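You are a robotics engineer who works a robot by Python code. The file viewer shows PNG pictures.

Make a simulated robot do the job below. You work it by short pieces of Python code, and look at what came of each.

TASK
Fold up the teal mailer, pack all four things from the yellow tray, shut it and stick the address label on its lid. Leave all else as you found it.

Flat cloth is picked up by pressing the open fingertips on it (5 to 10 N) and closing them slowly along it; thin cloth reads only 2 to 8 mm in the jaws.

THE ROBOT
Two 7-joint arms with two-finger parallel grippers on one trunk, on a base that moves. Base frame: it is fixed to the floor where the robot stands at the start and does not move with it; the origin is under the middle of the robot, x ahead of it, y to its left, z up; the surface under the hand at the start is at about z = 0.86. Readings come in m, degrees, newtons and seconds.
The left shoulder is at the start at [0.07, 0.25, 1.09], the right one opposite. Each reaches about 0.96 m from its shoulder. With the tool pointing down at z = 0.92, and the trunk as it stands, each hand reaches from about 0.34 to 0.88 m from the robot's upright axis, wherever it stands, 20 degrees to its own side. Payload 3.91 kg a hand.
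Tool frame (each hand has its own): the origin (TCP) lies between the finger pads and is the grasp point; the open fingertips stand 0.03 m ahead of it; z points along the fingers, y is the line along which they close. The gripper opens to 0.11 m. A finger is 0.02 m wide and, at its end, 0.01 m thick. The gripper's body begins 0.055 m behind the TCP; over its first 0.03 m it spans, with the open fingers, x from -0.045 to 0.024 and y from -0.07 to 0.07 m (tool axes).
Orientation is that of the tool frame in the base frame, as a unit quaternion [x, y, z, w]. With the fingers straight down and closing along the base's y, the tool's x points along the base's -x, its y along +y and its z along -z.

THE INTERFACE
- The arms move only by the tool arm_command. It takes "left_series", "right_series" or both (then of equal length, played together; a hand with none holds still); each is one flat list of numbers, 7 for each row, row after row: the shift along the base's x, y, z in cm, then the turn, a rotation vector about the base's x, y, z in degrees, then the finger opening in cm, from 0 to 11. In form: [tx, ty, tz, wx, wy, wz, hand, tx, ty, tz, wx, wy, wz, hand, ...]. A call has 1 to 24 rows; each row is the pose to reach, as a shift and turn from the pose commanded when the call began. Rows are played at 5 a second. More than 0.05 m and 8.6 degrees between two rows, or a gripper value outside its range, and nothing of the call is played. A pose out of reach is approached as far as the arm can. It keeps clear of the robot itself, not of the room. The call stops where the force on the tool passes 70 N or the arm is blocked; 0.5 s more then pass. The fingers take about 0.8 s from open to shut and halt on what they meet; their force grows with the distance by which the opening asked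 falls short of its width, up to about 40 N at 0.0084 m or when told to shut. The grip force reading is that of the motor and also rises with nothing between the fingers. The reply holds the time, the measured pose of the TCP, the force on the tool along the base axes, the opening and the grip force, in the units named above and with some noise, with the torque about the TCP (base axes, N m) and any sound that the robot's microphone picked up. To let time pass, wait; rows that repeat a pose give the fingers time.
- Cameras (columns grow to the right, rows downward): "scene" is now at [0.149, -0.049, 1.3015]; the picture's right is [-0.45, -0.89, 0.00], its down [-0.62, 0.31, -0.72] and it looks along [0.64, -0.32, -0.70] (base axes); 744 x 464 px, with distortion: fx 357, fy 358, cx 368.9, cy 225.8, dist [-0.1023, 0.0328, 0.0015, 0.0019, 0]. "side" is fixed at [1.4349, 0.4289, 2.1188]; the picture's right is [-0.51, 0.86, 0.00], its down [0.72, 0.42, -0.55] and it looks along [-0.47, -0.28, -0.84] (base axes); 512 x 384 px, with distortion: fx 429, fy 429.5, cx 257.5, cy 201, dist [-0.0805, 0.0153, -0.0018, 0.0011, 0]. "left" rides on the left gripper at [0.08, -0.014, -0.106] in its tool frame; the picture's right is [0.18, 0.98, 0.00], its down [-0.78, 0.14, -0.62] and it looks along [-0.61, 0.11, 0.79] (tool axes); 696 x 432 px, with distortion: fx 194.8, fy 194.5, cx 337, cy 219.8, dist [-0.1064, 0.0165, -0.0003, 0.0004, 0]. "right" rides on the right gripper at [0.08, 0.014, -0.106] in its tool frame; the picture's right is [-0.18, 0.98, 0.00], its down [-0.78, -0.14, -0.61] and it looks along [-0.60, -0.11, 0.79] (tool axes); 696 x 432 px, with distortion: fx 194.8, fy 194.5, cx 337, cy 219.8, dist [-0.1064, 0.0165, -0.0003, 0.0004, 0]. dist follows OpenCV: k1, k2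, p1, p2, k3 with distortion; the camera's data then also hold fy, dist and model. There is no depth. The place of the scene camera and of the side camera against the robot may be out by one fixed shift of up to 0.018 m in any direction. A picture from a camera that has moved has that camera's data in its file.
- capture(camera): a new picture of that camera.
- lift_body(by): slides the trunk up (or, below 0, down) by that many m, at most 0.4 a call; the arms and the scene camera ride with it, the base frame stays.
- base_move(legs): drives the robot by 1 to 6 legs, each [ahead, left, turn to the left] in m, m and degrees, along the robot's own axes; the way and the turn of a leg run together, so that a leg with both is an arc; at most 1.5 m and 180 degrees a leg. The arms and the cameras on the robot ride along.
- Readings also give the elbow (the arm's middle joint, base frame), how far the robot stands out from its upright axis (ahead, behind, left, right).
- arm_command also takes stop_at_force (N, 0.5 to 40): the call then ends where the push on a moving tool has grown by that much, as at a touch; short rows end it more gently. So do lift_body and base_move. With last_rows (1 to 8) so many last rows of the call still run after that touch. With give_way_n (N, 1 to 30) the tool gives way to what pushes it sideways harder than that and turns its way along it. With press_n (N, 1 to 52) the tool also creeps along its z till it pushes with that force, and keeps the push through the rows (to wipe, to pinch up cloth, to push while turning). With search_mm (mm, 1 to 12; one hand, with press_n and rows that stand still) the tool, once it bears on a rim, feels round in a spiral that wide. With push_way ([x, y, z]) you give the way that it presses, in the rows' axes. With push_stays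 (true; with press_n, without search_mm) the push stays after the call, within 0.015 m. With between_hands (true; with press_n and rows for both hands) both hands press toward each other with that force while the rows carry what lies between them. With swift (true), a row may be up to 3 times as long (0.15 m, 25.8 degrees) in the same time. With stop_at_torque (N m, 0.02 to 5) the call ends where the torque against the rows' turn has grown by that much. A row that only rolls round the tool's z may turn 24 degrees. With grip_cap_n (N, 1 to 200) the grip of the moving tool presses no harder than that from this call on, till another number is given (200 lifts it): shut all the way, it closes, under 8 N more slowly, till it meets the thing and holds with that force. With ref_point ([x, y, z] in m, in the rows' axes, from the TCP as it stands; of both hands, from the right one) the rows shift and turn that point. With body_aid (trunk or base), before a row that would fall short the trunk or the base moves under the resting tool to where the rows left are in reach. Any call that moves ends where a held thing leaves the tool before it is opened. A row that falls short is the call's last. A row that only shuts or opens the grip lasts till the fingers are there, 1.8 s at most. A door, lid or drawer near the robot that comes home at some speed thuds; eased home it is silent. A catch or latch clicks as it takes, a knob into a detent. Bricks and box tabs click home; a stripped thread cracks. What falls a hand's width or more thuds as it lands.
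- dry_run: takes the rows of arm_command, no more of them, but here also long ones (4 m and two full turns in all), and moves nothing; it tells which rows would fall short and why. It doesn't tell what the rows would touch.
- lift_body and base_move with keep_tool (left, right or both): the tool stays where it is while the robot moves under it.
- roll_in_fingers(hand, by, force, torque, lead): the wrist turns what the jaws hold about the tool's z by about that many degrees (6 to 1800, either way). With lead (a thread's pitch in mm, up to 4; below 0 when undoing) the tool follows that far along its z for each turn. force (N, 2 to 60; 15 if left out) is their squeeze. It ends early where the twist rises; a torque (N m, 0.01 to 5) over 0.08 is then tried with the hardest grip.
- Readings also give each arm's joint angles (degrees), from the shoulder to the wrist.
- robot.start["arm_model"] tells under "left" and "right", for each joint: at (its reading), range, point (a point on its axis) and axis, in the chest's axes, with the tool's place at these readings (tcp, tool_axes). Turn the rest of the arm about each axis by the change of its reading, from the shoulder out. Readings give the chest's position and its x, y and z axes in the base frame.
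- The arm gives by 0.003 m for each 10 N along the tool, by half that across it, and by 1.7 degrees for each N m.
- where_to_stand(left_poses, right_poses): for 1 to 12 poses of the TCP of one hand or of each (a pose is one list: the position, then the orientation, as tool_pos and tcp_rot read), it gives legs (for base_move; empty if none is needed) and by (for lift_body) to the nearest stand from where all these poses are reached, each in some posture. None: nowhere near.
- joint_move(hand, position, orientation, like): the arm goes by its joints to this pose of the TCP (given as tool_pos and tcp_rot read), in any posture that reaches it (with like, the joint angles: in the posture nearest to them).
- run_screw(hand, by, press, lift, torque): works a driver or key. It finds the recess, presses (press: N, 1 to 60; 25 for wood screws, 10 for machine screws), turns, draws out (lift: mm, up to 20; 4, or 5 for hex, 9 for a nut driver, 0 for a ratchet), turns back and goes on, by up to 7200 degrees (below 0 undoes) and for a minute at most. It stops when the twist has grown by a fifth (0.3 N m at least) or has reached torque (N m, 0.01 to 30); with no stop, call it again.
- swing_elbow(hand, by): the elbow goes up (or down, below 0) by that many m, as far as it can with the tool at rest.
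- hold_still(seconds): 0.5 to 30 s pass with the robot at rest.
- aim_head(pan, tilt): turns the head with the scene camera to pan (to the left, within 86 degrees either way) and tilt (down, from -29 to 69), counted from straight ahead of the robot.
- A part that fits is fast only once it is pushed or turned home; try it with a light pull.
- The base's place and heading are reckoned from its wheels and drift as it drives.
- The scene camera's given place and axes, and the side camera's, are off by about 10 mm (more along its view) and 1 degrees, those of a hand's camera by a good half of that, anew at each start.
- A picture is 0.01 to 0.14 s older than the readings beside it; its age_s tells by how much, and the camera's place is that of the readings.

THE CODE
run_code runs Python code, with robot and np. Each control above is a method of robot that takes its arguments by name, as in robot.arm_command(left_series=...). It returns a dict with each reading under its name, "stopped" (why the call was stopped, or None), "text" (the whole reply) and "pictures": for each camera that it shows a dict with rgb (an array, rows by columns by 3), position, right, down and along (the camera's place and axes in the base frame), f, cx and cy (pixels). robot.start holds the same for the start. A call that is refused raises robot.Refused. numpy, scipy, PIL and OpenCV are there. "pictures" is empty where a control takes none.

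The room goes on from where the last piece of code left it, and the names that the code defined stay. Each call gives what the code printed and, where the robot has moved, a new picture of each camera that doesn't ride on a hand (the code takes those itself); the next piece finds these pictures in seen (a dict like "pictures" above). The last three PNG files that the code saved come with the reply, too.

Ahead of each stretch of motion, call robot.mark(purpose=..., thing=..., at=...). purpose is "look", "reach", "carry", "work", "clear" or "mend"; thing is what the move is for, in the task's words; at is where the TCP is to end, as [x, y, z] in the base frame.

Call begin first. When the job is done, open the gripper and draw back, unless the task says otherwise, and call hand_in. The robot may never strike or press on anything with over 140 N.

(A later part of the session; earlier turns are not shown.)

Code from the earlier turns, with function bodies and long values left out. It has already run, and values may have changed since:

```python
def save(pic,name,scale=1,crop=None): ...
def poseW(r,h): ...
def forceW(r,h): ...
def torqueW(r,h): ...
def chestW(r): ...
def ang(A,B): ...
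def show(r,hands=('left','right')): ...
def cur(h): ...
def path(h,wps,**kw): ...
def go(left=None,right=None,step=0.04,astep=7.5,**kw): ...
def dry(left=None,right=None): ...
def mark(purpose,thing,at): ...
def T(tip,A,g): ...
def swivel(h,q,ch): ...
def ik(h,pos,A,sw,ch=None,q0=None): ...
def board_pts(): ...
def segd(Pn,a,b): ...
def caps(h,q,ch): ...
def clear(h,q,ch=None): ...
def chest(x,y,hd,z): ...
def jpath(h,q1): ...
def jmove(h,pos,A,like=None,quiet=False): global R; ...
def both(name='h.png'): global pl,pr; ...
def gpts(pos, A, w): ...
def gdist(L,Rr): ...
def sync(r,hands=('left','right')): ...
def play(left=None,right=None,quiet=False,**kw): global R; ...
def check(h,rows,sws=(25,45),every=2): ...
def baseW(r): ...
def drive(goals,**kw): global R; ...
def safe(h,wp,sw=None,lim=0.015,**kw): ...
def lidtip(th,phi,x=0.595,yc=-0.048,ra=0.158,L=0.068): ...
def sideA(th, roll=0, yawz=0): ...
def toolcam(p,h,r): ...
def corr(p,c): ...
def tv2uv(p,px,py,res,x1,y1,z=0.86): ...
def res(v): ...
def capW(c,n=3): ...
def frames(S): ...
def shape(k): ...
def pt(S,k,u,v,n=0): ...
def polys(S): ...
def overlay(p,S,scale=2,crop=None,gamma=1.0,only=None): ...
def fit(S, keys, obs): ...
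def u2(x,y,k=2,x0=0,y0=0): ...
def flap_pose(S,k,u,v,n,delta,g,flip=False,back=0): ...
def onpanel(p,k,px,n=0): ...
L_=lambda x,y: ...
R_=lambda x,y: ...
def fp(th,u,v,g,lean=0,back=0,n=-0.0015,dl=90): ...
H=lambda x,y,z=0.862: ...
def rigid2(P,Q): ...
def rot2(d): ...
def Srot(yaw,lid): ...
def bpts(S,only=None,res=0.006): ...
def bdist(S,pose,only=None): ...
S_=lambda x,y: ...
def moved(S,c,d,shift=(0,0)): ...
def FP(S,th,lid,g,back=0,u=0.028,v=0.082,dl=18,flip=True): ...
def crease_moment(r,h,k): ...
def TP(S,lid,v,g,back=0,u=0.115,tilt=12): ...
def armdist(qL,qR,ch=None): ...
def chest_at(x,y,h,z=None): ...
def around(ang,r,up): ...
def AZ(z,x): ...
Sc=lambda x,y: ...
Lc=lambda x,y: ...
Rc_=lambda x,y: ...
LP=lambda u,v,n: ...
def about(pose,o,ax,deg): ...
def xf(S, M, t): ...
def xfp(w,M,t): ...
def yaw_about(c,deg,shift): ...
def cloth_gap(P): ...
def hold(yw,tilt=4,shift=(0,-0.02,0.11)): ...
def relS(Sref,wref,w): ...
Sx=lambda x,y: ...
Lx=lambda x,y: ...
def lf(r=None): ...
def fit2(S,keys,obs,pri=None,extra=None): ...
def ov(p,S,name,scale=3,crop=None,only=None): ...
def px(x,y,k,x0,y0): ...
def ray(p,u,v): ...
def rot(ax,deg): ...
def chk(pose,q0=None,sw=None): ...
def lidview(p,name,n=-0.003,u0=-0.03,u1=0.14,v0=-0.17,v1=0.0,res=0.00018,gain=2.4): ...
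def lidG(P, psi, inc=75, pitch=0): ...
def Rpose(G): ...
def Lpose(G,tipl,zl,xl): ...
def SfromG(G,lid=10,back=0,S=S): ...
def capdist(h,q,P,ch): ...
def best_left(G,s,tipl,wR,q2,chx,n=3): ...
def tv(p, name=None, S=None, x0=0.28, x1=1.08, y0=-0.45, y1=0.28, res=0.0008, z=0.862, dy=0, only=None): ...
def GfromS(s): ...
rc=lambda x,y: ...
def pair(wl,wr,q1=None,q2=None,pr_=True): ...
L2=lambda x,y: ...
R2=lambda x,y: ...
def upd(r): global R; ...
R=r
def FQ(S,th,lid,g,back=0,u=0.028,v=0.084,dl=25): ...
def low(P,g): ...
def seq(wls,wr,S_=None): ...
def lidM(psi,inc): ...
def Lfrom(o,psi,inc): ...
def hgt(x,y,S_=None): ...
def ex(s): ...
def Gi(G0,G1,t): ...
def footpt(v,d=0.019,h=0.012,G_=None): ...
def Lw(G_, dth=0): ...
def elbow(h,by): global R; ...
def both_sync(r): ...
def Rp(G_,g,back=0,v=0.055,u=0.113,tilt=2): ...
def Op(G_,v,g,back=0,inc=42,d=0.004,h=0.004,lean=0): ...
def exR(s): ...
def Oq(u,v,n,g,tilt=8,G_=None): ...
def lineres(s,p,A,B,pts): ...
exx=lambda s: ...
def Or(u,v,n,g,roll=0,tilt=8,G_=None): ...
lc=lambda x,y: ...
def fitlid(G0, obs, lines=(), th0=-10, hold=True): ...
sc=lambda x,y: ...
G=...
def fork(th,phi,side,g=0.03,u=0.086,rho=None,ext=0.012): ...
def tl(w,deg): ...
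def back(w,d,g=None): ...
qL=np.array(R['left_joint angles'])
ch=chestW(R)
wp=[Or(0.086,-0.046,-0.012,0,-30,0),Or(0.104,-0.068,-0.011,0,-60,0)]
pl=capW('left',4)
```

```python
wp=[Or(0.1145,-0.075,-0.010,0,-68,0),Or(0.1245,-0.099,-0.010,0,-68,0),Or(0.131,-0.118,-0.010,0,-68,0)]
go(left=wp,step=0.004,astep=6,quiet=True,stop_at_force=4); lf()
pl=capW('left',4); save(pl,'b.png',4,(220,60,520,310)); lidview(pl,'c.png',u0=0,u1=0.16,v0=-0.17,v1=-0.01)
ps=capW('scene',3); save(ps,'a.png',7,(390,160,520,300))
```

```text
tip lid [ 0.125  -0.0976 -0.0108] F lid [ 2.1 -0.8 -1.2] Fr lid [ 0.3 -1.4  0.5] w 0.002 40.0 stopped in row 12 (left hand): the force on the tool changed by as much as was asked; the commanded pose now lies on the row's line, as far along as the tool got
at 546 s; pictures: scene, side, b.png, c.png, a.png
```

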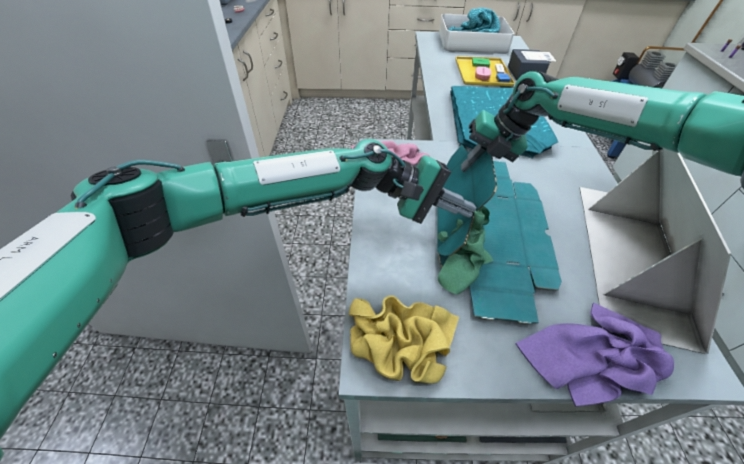

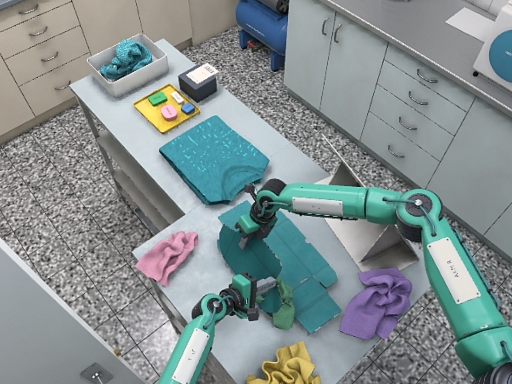

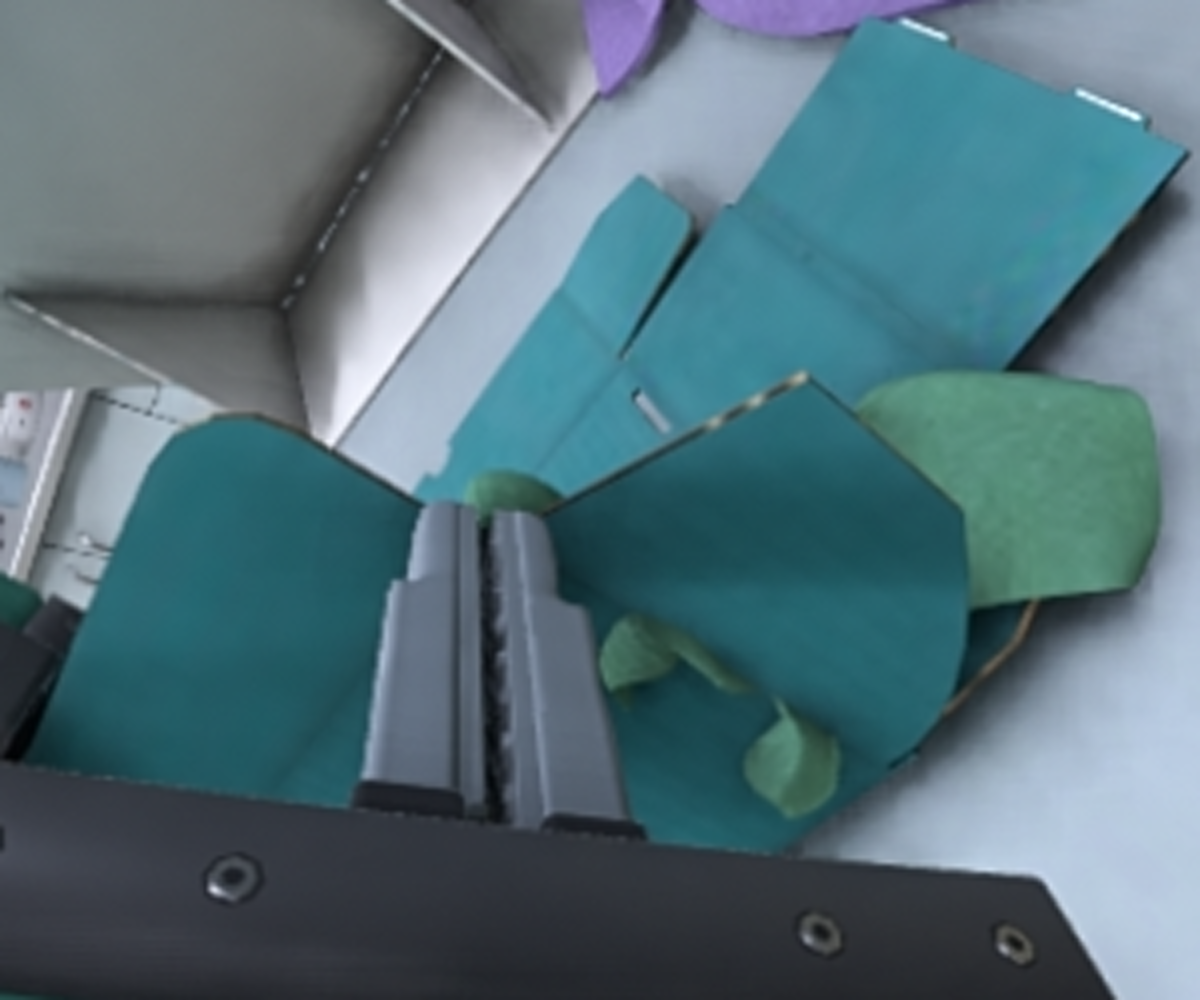

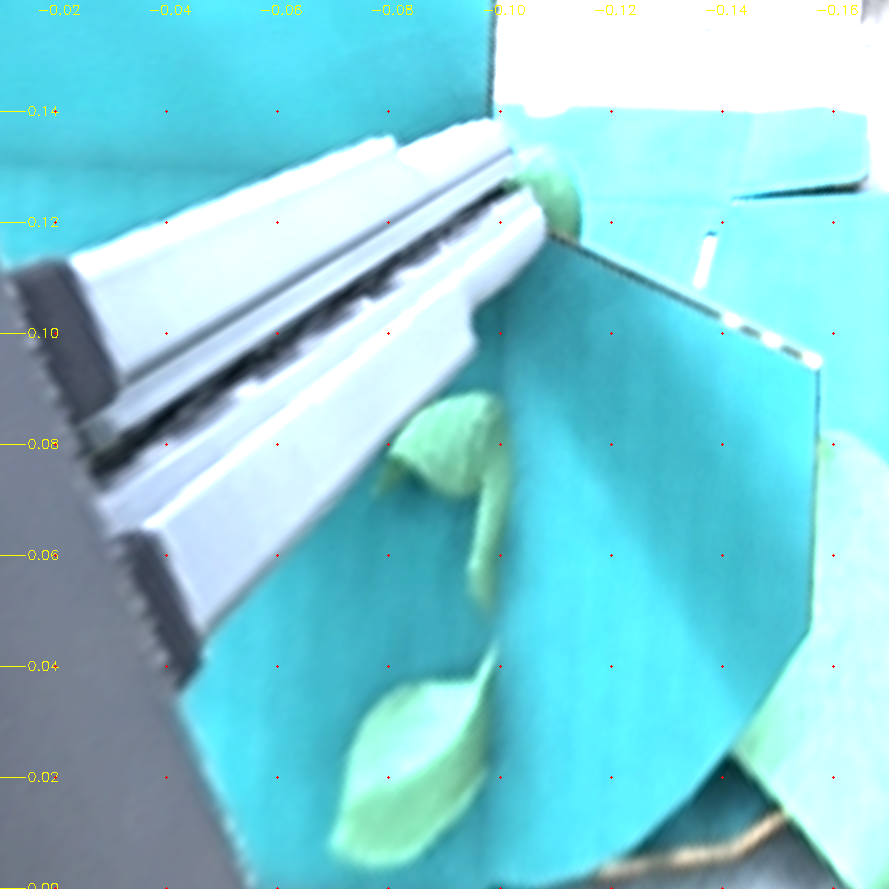

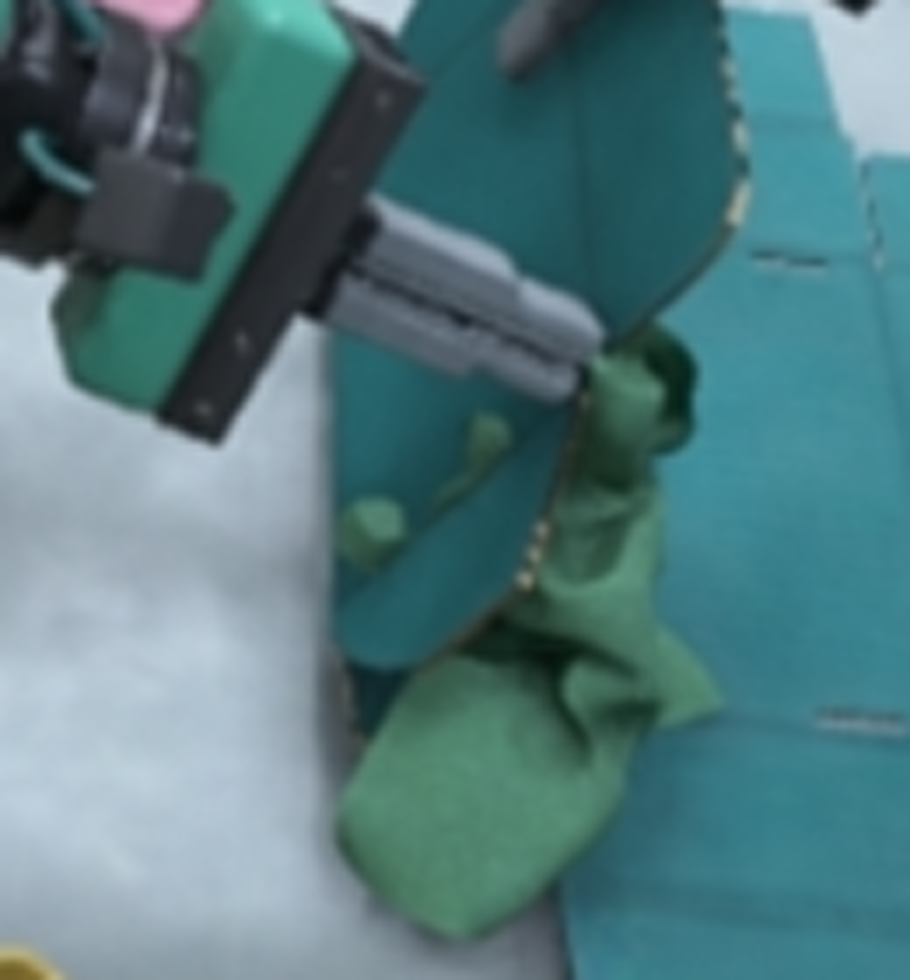

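```python
sync(R)
def lq():
    p,A=poseW(R,'left'); return G[1].T@(p+0.03*A[:,2]-G[0])
def Fl(): return G[1].T@forceW(R,'left')
for u,v in [(0.1275,-0.101),(0.129,-0.105),(0.131,-0.109),(0.133,-0.113)]:
    play(left=[Or(u,v,-0.010,0,-68,0)],quiet=True); print((u,v),lq().round(4),Fl().round(1),(G[1].T@torqueW(R,'left')).round(2),R['left_width'])
    if np.linalg.norm(Fl())>6: break
pl=capW('left',4); save(pl,'b.png',4,(220,60,520,310)); lidview(pl,'c.png',u0=0,u1=0.16,v0=-0.17,v1=-0.01)
ps=capW('scene',3); save(ps,'a.png',7,(390,160,520,300))
```

```text
(0.1275, -0.101) [ 0.1271 -0.0976 -0.0096] [ 0.8  3.2 -0.6] [ 0.1  -0.05  0.01] 0.002
(0.129, -0.105) [ 0.1273 -0.1011 -0.01  ] [-1.9  8.7 -0.1] [ 0.3   0.03 -0.04] 0.002
at 547 s; pictures: scene, side, b.png, c.png, a.png
```

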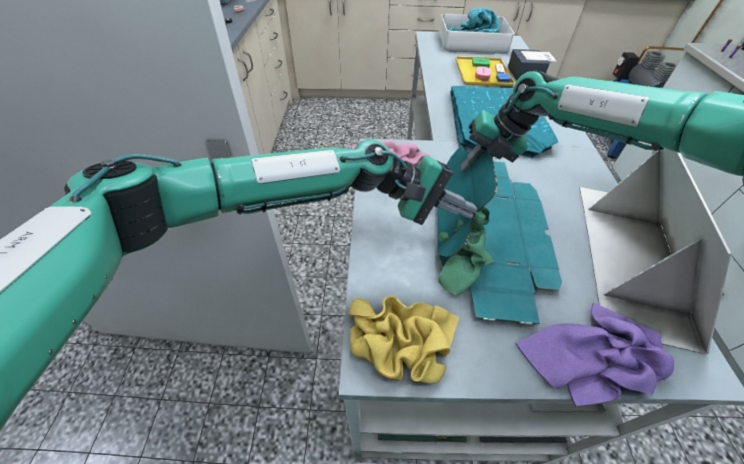

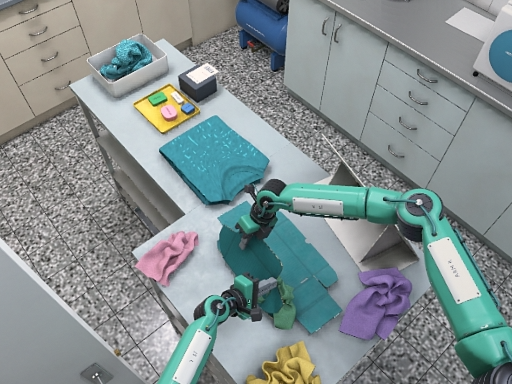

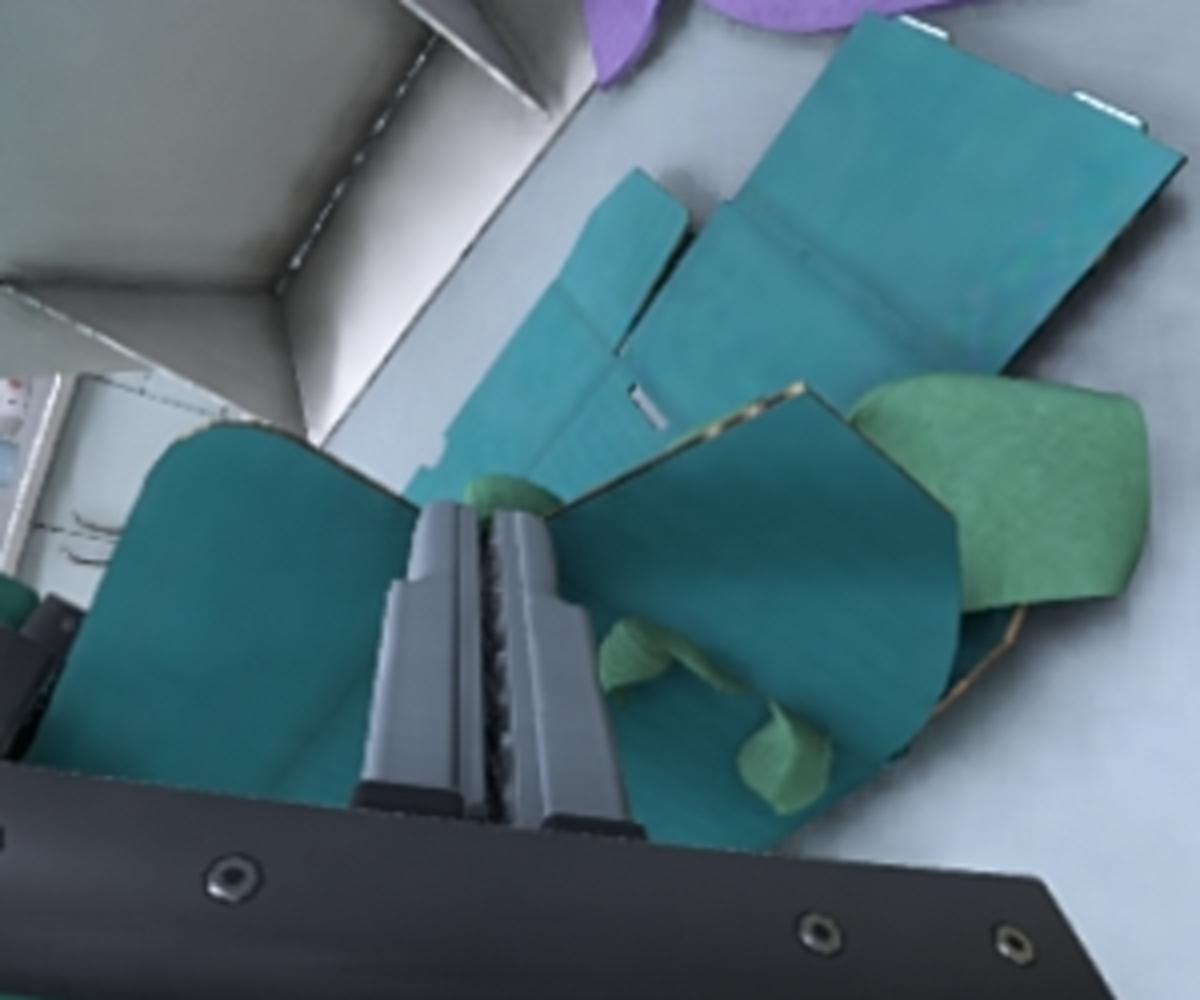

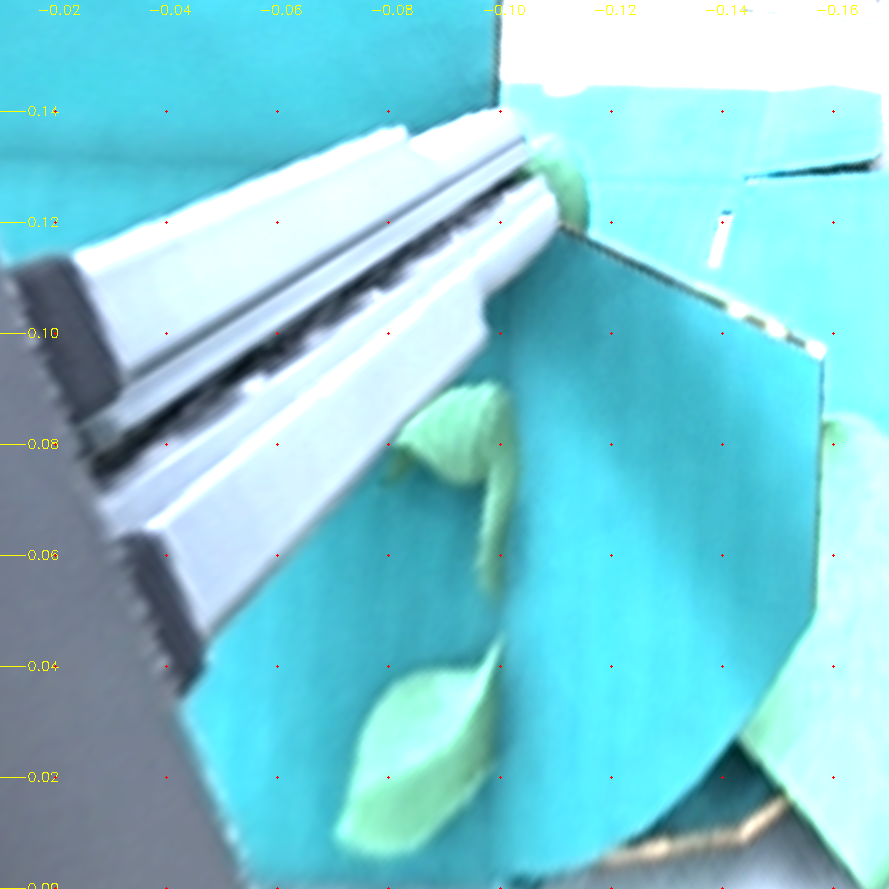

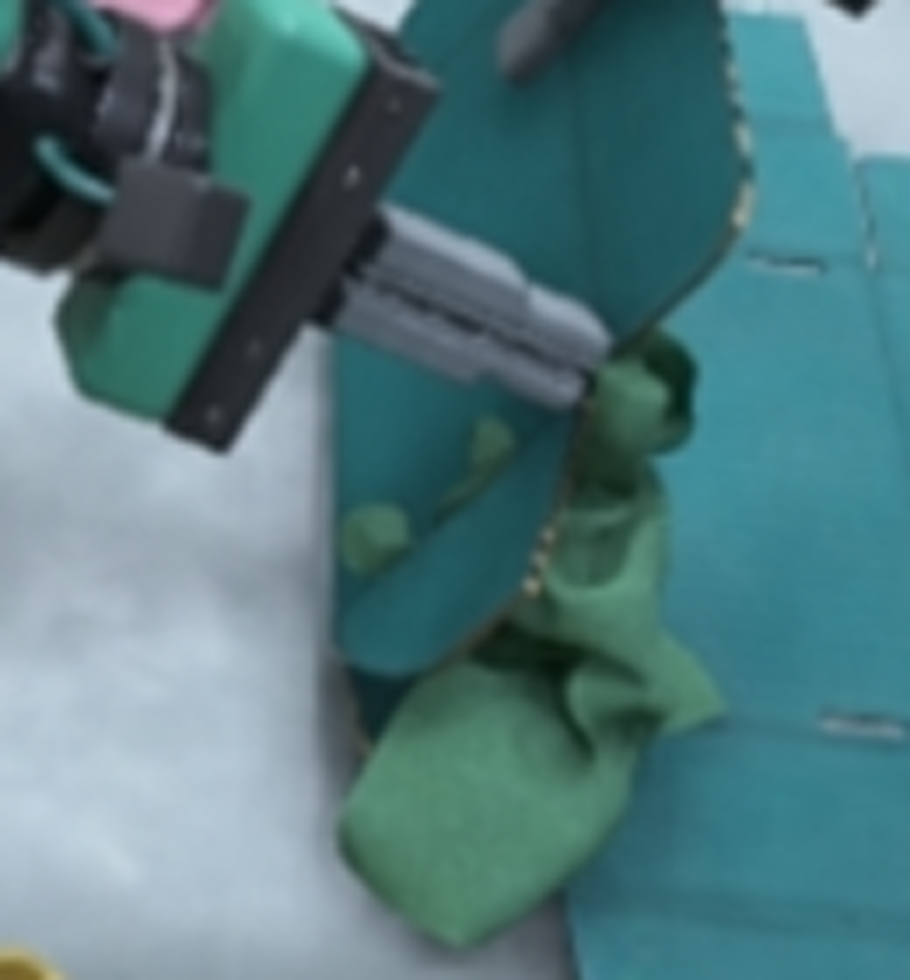

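```python
r=robot.hold_still(seconds=0.6); R=r
F=forceW(R,'left');Tq=torqueW(R,'left');p,A=poseW(R,'left')
r0=np.cross(F,Tq)/(F@F); print('F',Fl().round(2),'point on line',(G[1].T@(p+r0-G[0])).round(4),'residual torque',Tq@F/np.linalg.norm(F),'Fr',(G[1].T@forceW(R,'right')).round(1))
print(R['text'])
pr=capW('right',4); save(pr,'a.png',2)
pside=capW('side',4); save(pside,'b.png',10,(225,245,315,330))
```

```text
F [-0.85  9.47 -0.93] point on line [ 0.1229 -0.0988 -0.0072] residual torque -0.023240022163005487 Fr [ 2.5 -8.4  0.3]
t: 548.0
left_tool_pos: [1.0093, 0.2294, 1.014]
left_tcp_rot: [0.588, 0.601, -0.208, -0.5]
left_force: [-2.5, -9.2, -0.6]
left_mean force: [-2.68, -8.28, -1.48]
left_wrist_torque: [-0.16, 0.05, 0.27]
left_width: 0.002
left_gripper_force: 39.9
left_joint angles: [71.3, 11.2, -93.6, 72.3, -41.8, 33.1, -141.6]
left_elbow: [1.522, 0.2594, 1.1792]
right_tool_pos: [0.9149, 0.1076, 1.0058]
right_tcp_rot: [-0.531, 0.818, -0.194, 0.103]
right_force: [2.0, 8.2, 2.3]
right_mean force: [2.95, 8.04, 3.07]
right_wrist_torque: [0.0, 0.0, 0.14]
right_width: 0.0023
right_gripper_force: 39.9
right_joint angles: [88.4, 34.7, -108.5, 63.7, -59.9, 56.7, 26.2]
right_elbow: [0.7955, 0.5016, 1.2908]
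trunk travel left (down, up): [-0.744, 0.196]
robot x, y, heading: [1.3489, 0.7683, -105.6]
stands out: [0.847, 0.29, 0.381, 0.543]
chest position: [1.3448, 0.763, 1.3091]
chest axes: [[-0.2729, -0.962, -0.0046], [0.9621, -0.2729, 0.001], [-0.0022, -0.0042, 1.0]]
head pan, tilt: [0.0, 50.0]
at 548 s; pictures: scene, side, a.png, b.png
```

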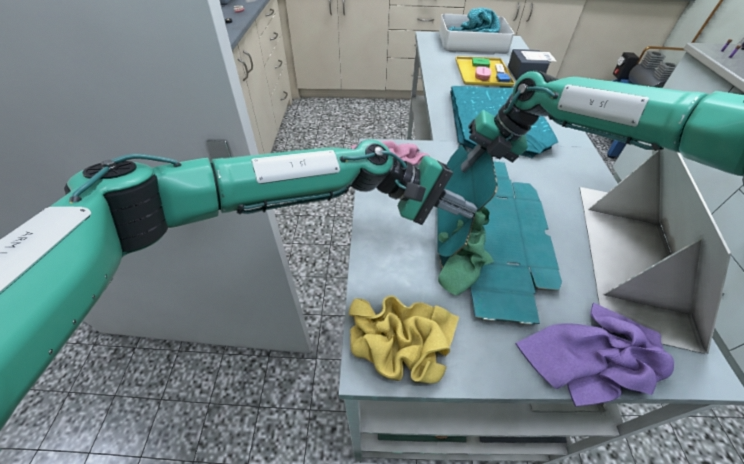

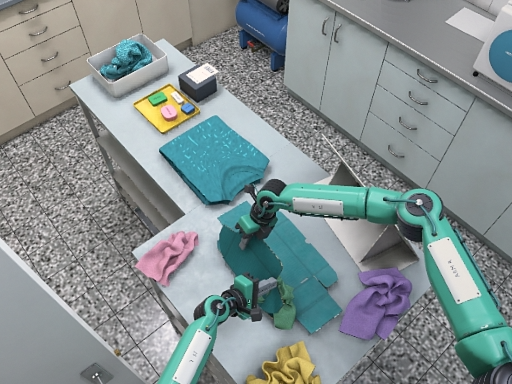

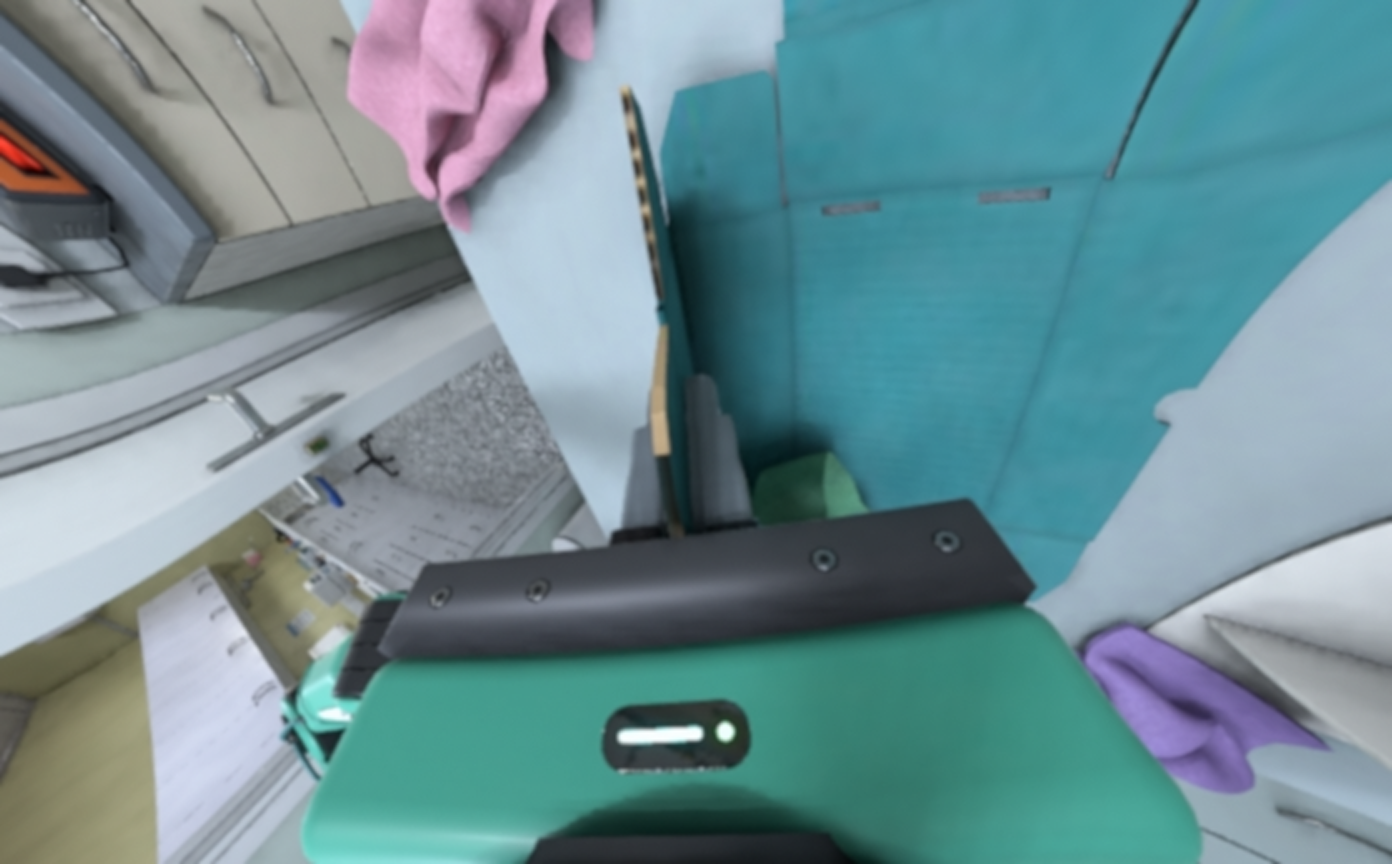

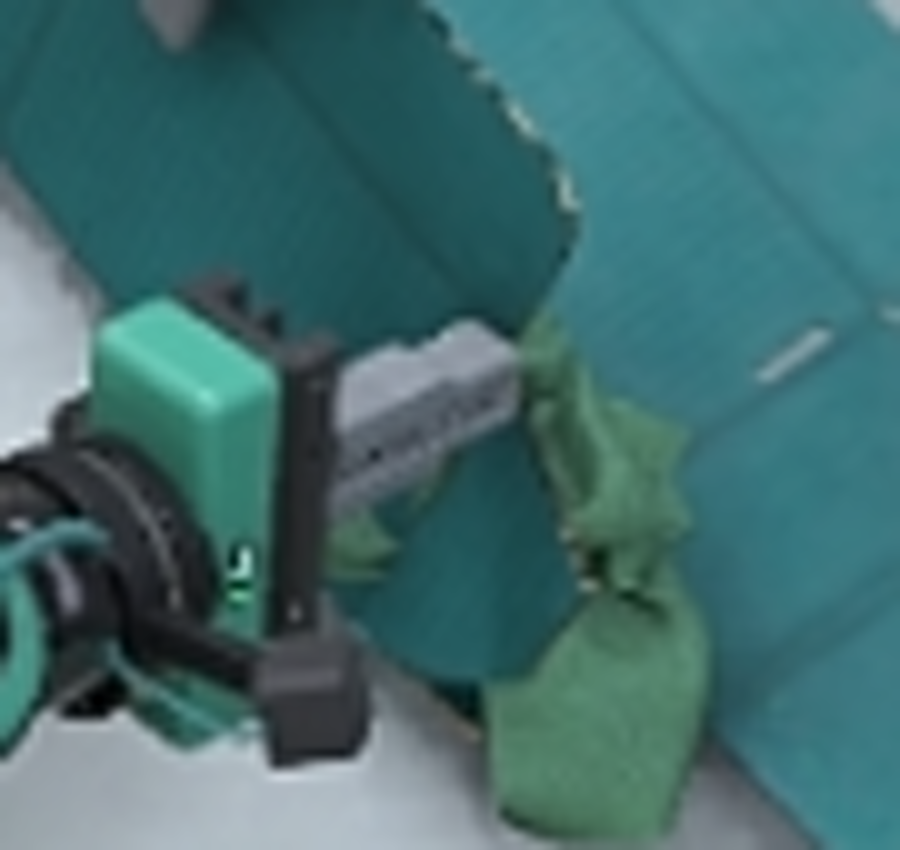

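```python
for u,v in [(0.128,-0.097),(0.131,-0.097),(0.134,-0.097),(0.137,-0.098)]:
    play(left=[Or(u,v,-0.010,0,-68,0)],quiet=True); print((u,v),lq().round(4),Fl().round(1),(G[1].T@torqueW(R,'left')).round(2),R['left_width'])
    if np.linalg.norm(Fl())>7: break
pl=capW('left',4); save(pl,'b.png',4,(220,60,520,310)); lidview(pl,'c.png',u0=0,u1=0.16,v0=-0.17,v1=-0.01)
```

```text
(0.128, -0.097) [ 0.1275 -0.0976 -0.01  ] [ 0.2 -0.3 -1.2] [-0.02 -0.   -0.02] 0.002
(0.131, -0.097) [ 0.129  -0.0976 -0.009 ] [-2.4 -0.7 -0.1] [-0.01  0.1  -0.04] 0.002
(0.134, -0.097) [ 0.1318 -0.0966 -0.0089] [-5.1 -0.6  0. ] [-0.09  0.16 -0.03] 0.0018
(0.137, -0.098) [ 0.1335 -0.0975 -0.0092] [-6.2  0.1 -0.9] [ 0.01  0.26 -0.05] 0.0018
at 550 s; pictures: scene, side, b.png, c.png
```

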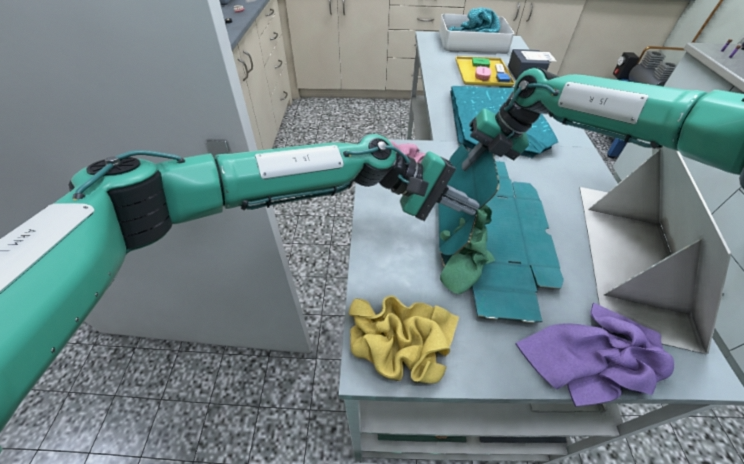

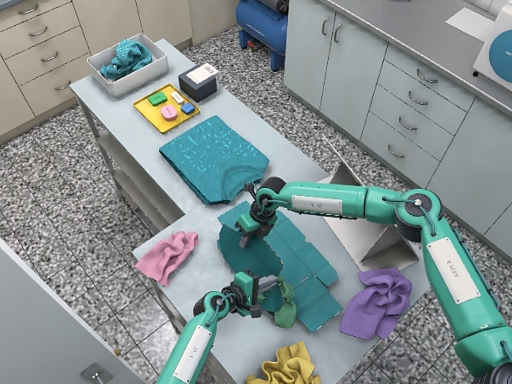

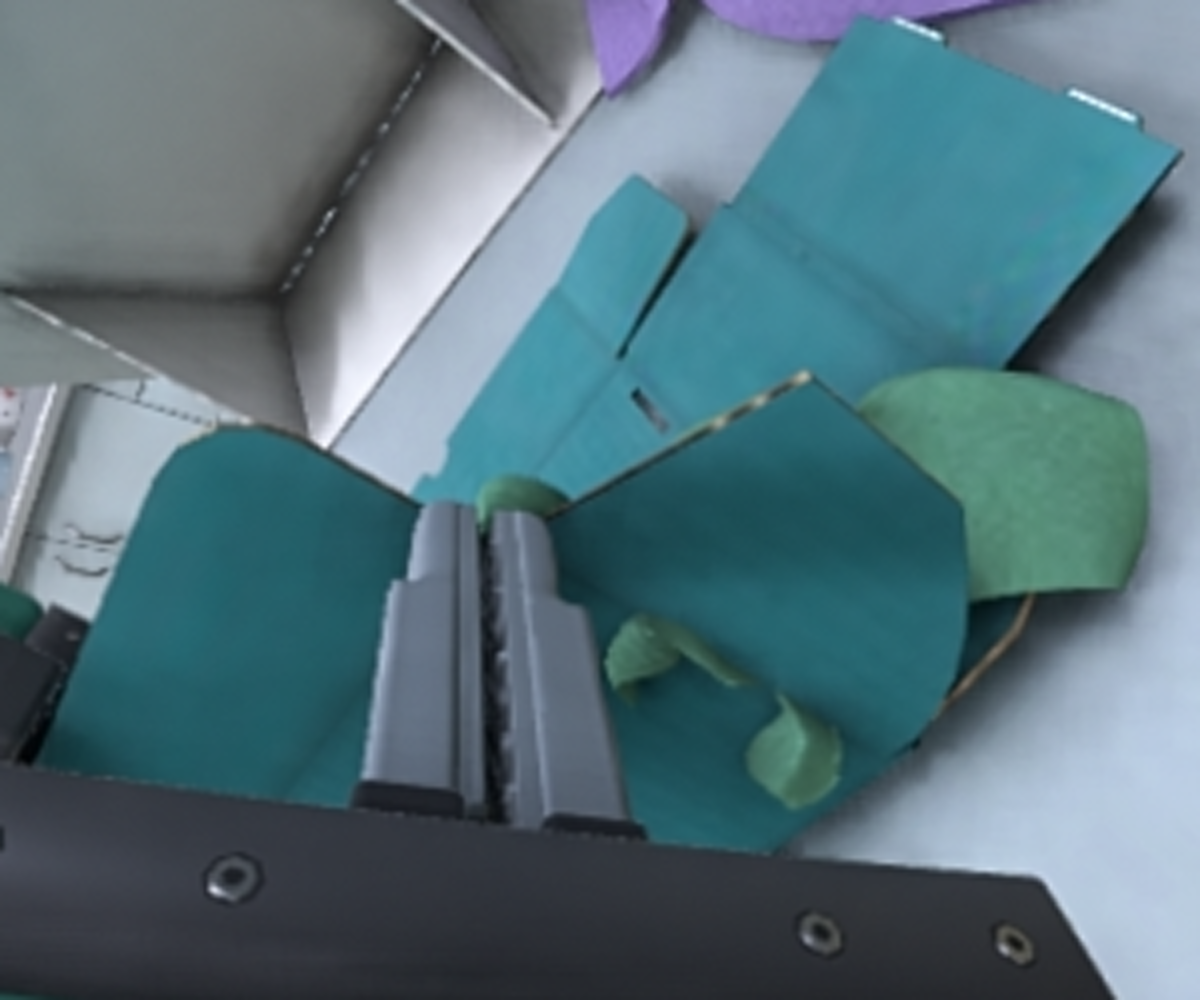

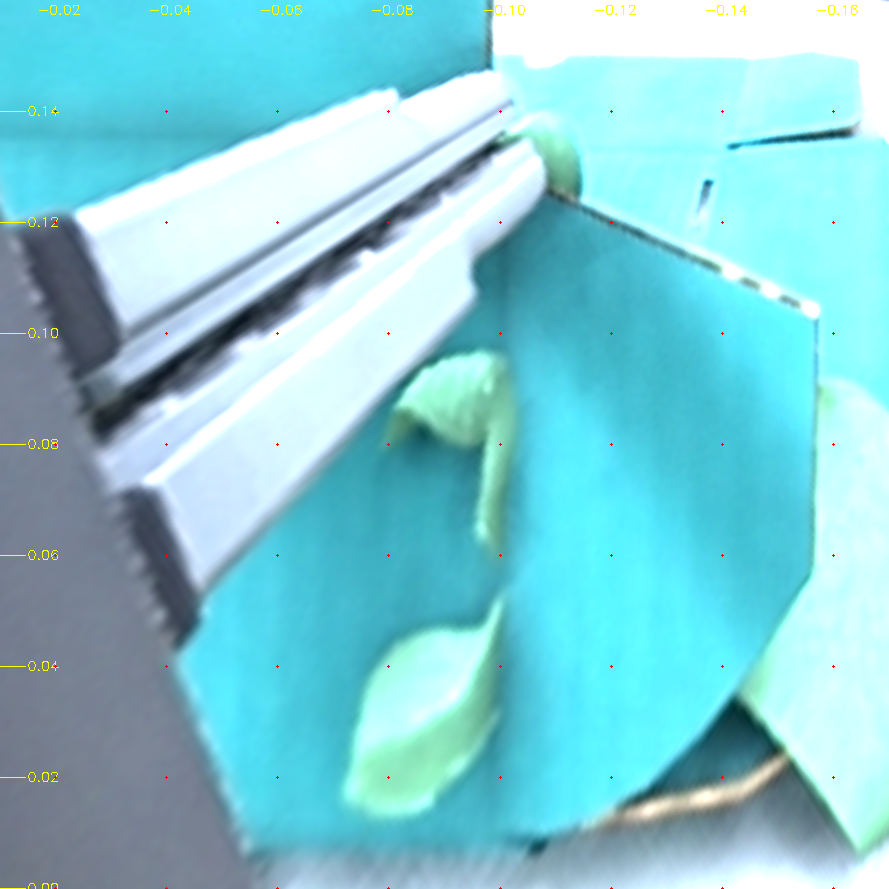

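```python
for u,v in [(0.127,-0.097),(0.124,-0.097),(0.1215,-0.095),(0.120,-0.091)]:
    play(left=[Or(u,v,-0.010,0,-68,0)],quiet=True); print((u,v),lq().round(4),Fl().round(1),(G[1].T@torqueW(R,'left')).round(2),R['left_width'])
    if np.linalg.norm(Fl())>5: break
pl=capW('left',4); save(pl,'b.png',4,(220,60,520,310)); lidview(pl,'c.png',u0=0,u1=0.16,v0=-0.17,v1=-0.01)
```

```text
(0.127, -0.097) [ 0.1269 -0.0969 -0.0088] [ 0.3 -1.9 -0.5] [-0.07  0.01 -0.01] 0.0021
(0.124, -0.097) [ 0.1259 -0.0967 -0.0082] [ 4.3 -2.  -0.9] [-0.12 -0.14 -0.04] 0.0021
(0.1215, -0.095) [ 0.1236 -0.0965 -0.0082] [ 5.7 -5.3 -2.2] [-0.18 -0.2  -0.03] 0.0021
at 552 s; pictures: scene, side, b.png, c.png
```

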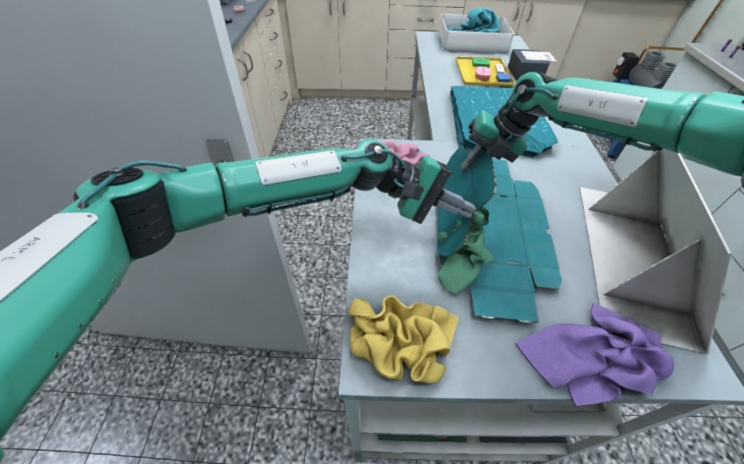

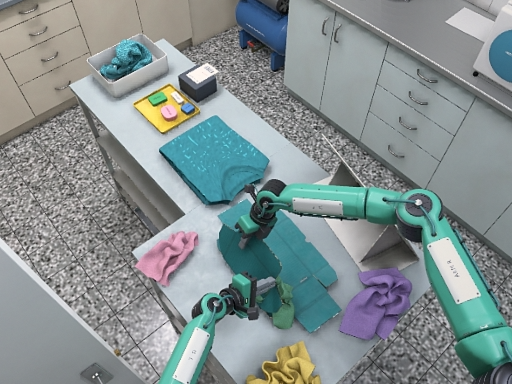

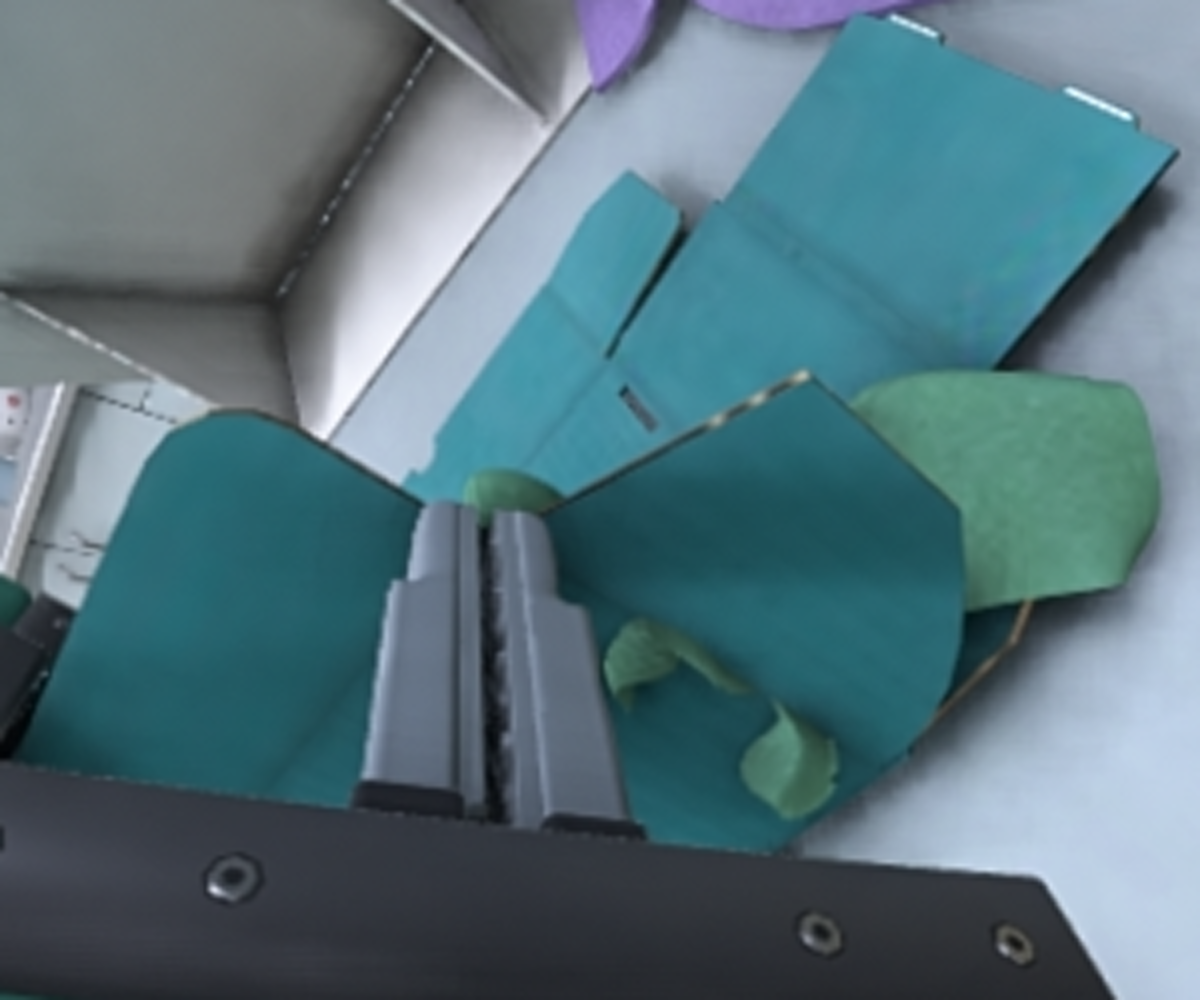

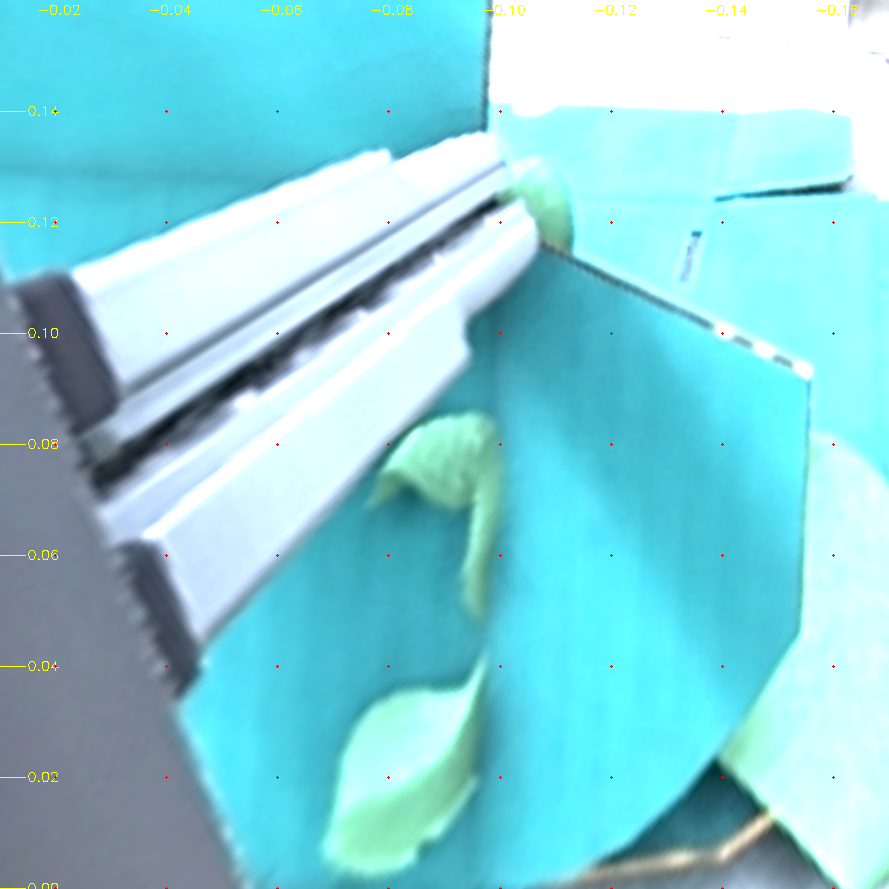

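```python
u,v=0.1285,-0.101
for i in range(9):
    play(left=[Or(u,v,-0.0095,0,-74,0)],quiet=True); F=Fl(); print((round(u,4),round(v,4)),lq().round(4),F.round(1),(G[1].T@torqueW(R,'left')).round(2),R['left_width'])
    if np.linalg.norm(F)>24 or (i>1 and np.linalg.norm(F)<2.5): break
    v-=0.004; u+=0.0005*np.clip(F[0]+0.3*F[1],-4,4)
pl=capW('left',4); save(pl,'b.png',4,(220,60,520,310)); lidview(pl,'c.png',u0=0,u1=0.16,v0=-0.17,v1=-0.01)
ps=capW('scene',3); save(ps,'a.png',7,(390,160,520,300))
```

```text
(0.1285, -0.101) [ 0.1267 -0.0984 -0.0098] [ 0.4  3.6 -1.1] [ 0.13 -0.02 -0.07] 0.0021
(np.float64(0.1292), -0.105) [ 0.1281 -0.1006 -0.0105] [-1.8  8.3  0.3] [ 0.27  0.02 -0.03] 0.0021
(np.float64(0.1296), -0.109) [ 0.128  -0.103  -0.0095] [-1.2 10.4 -0.6] [ 0.36  0.03 -0.02] 0.0021
(np.float64(0.1305), -0.113) [ 0.1287 -0.1124 -0.0098] [1.  1.  0.6] [ 0.04 -0.08  0.02] 0.0021
at 555 s; pictures: scene, side, b.png, c.png, a.png
```

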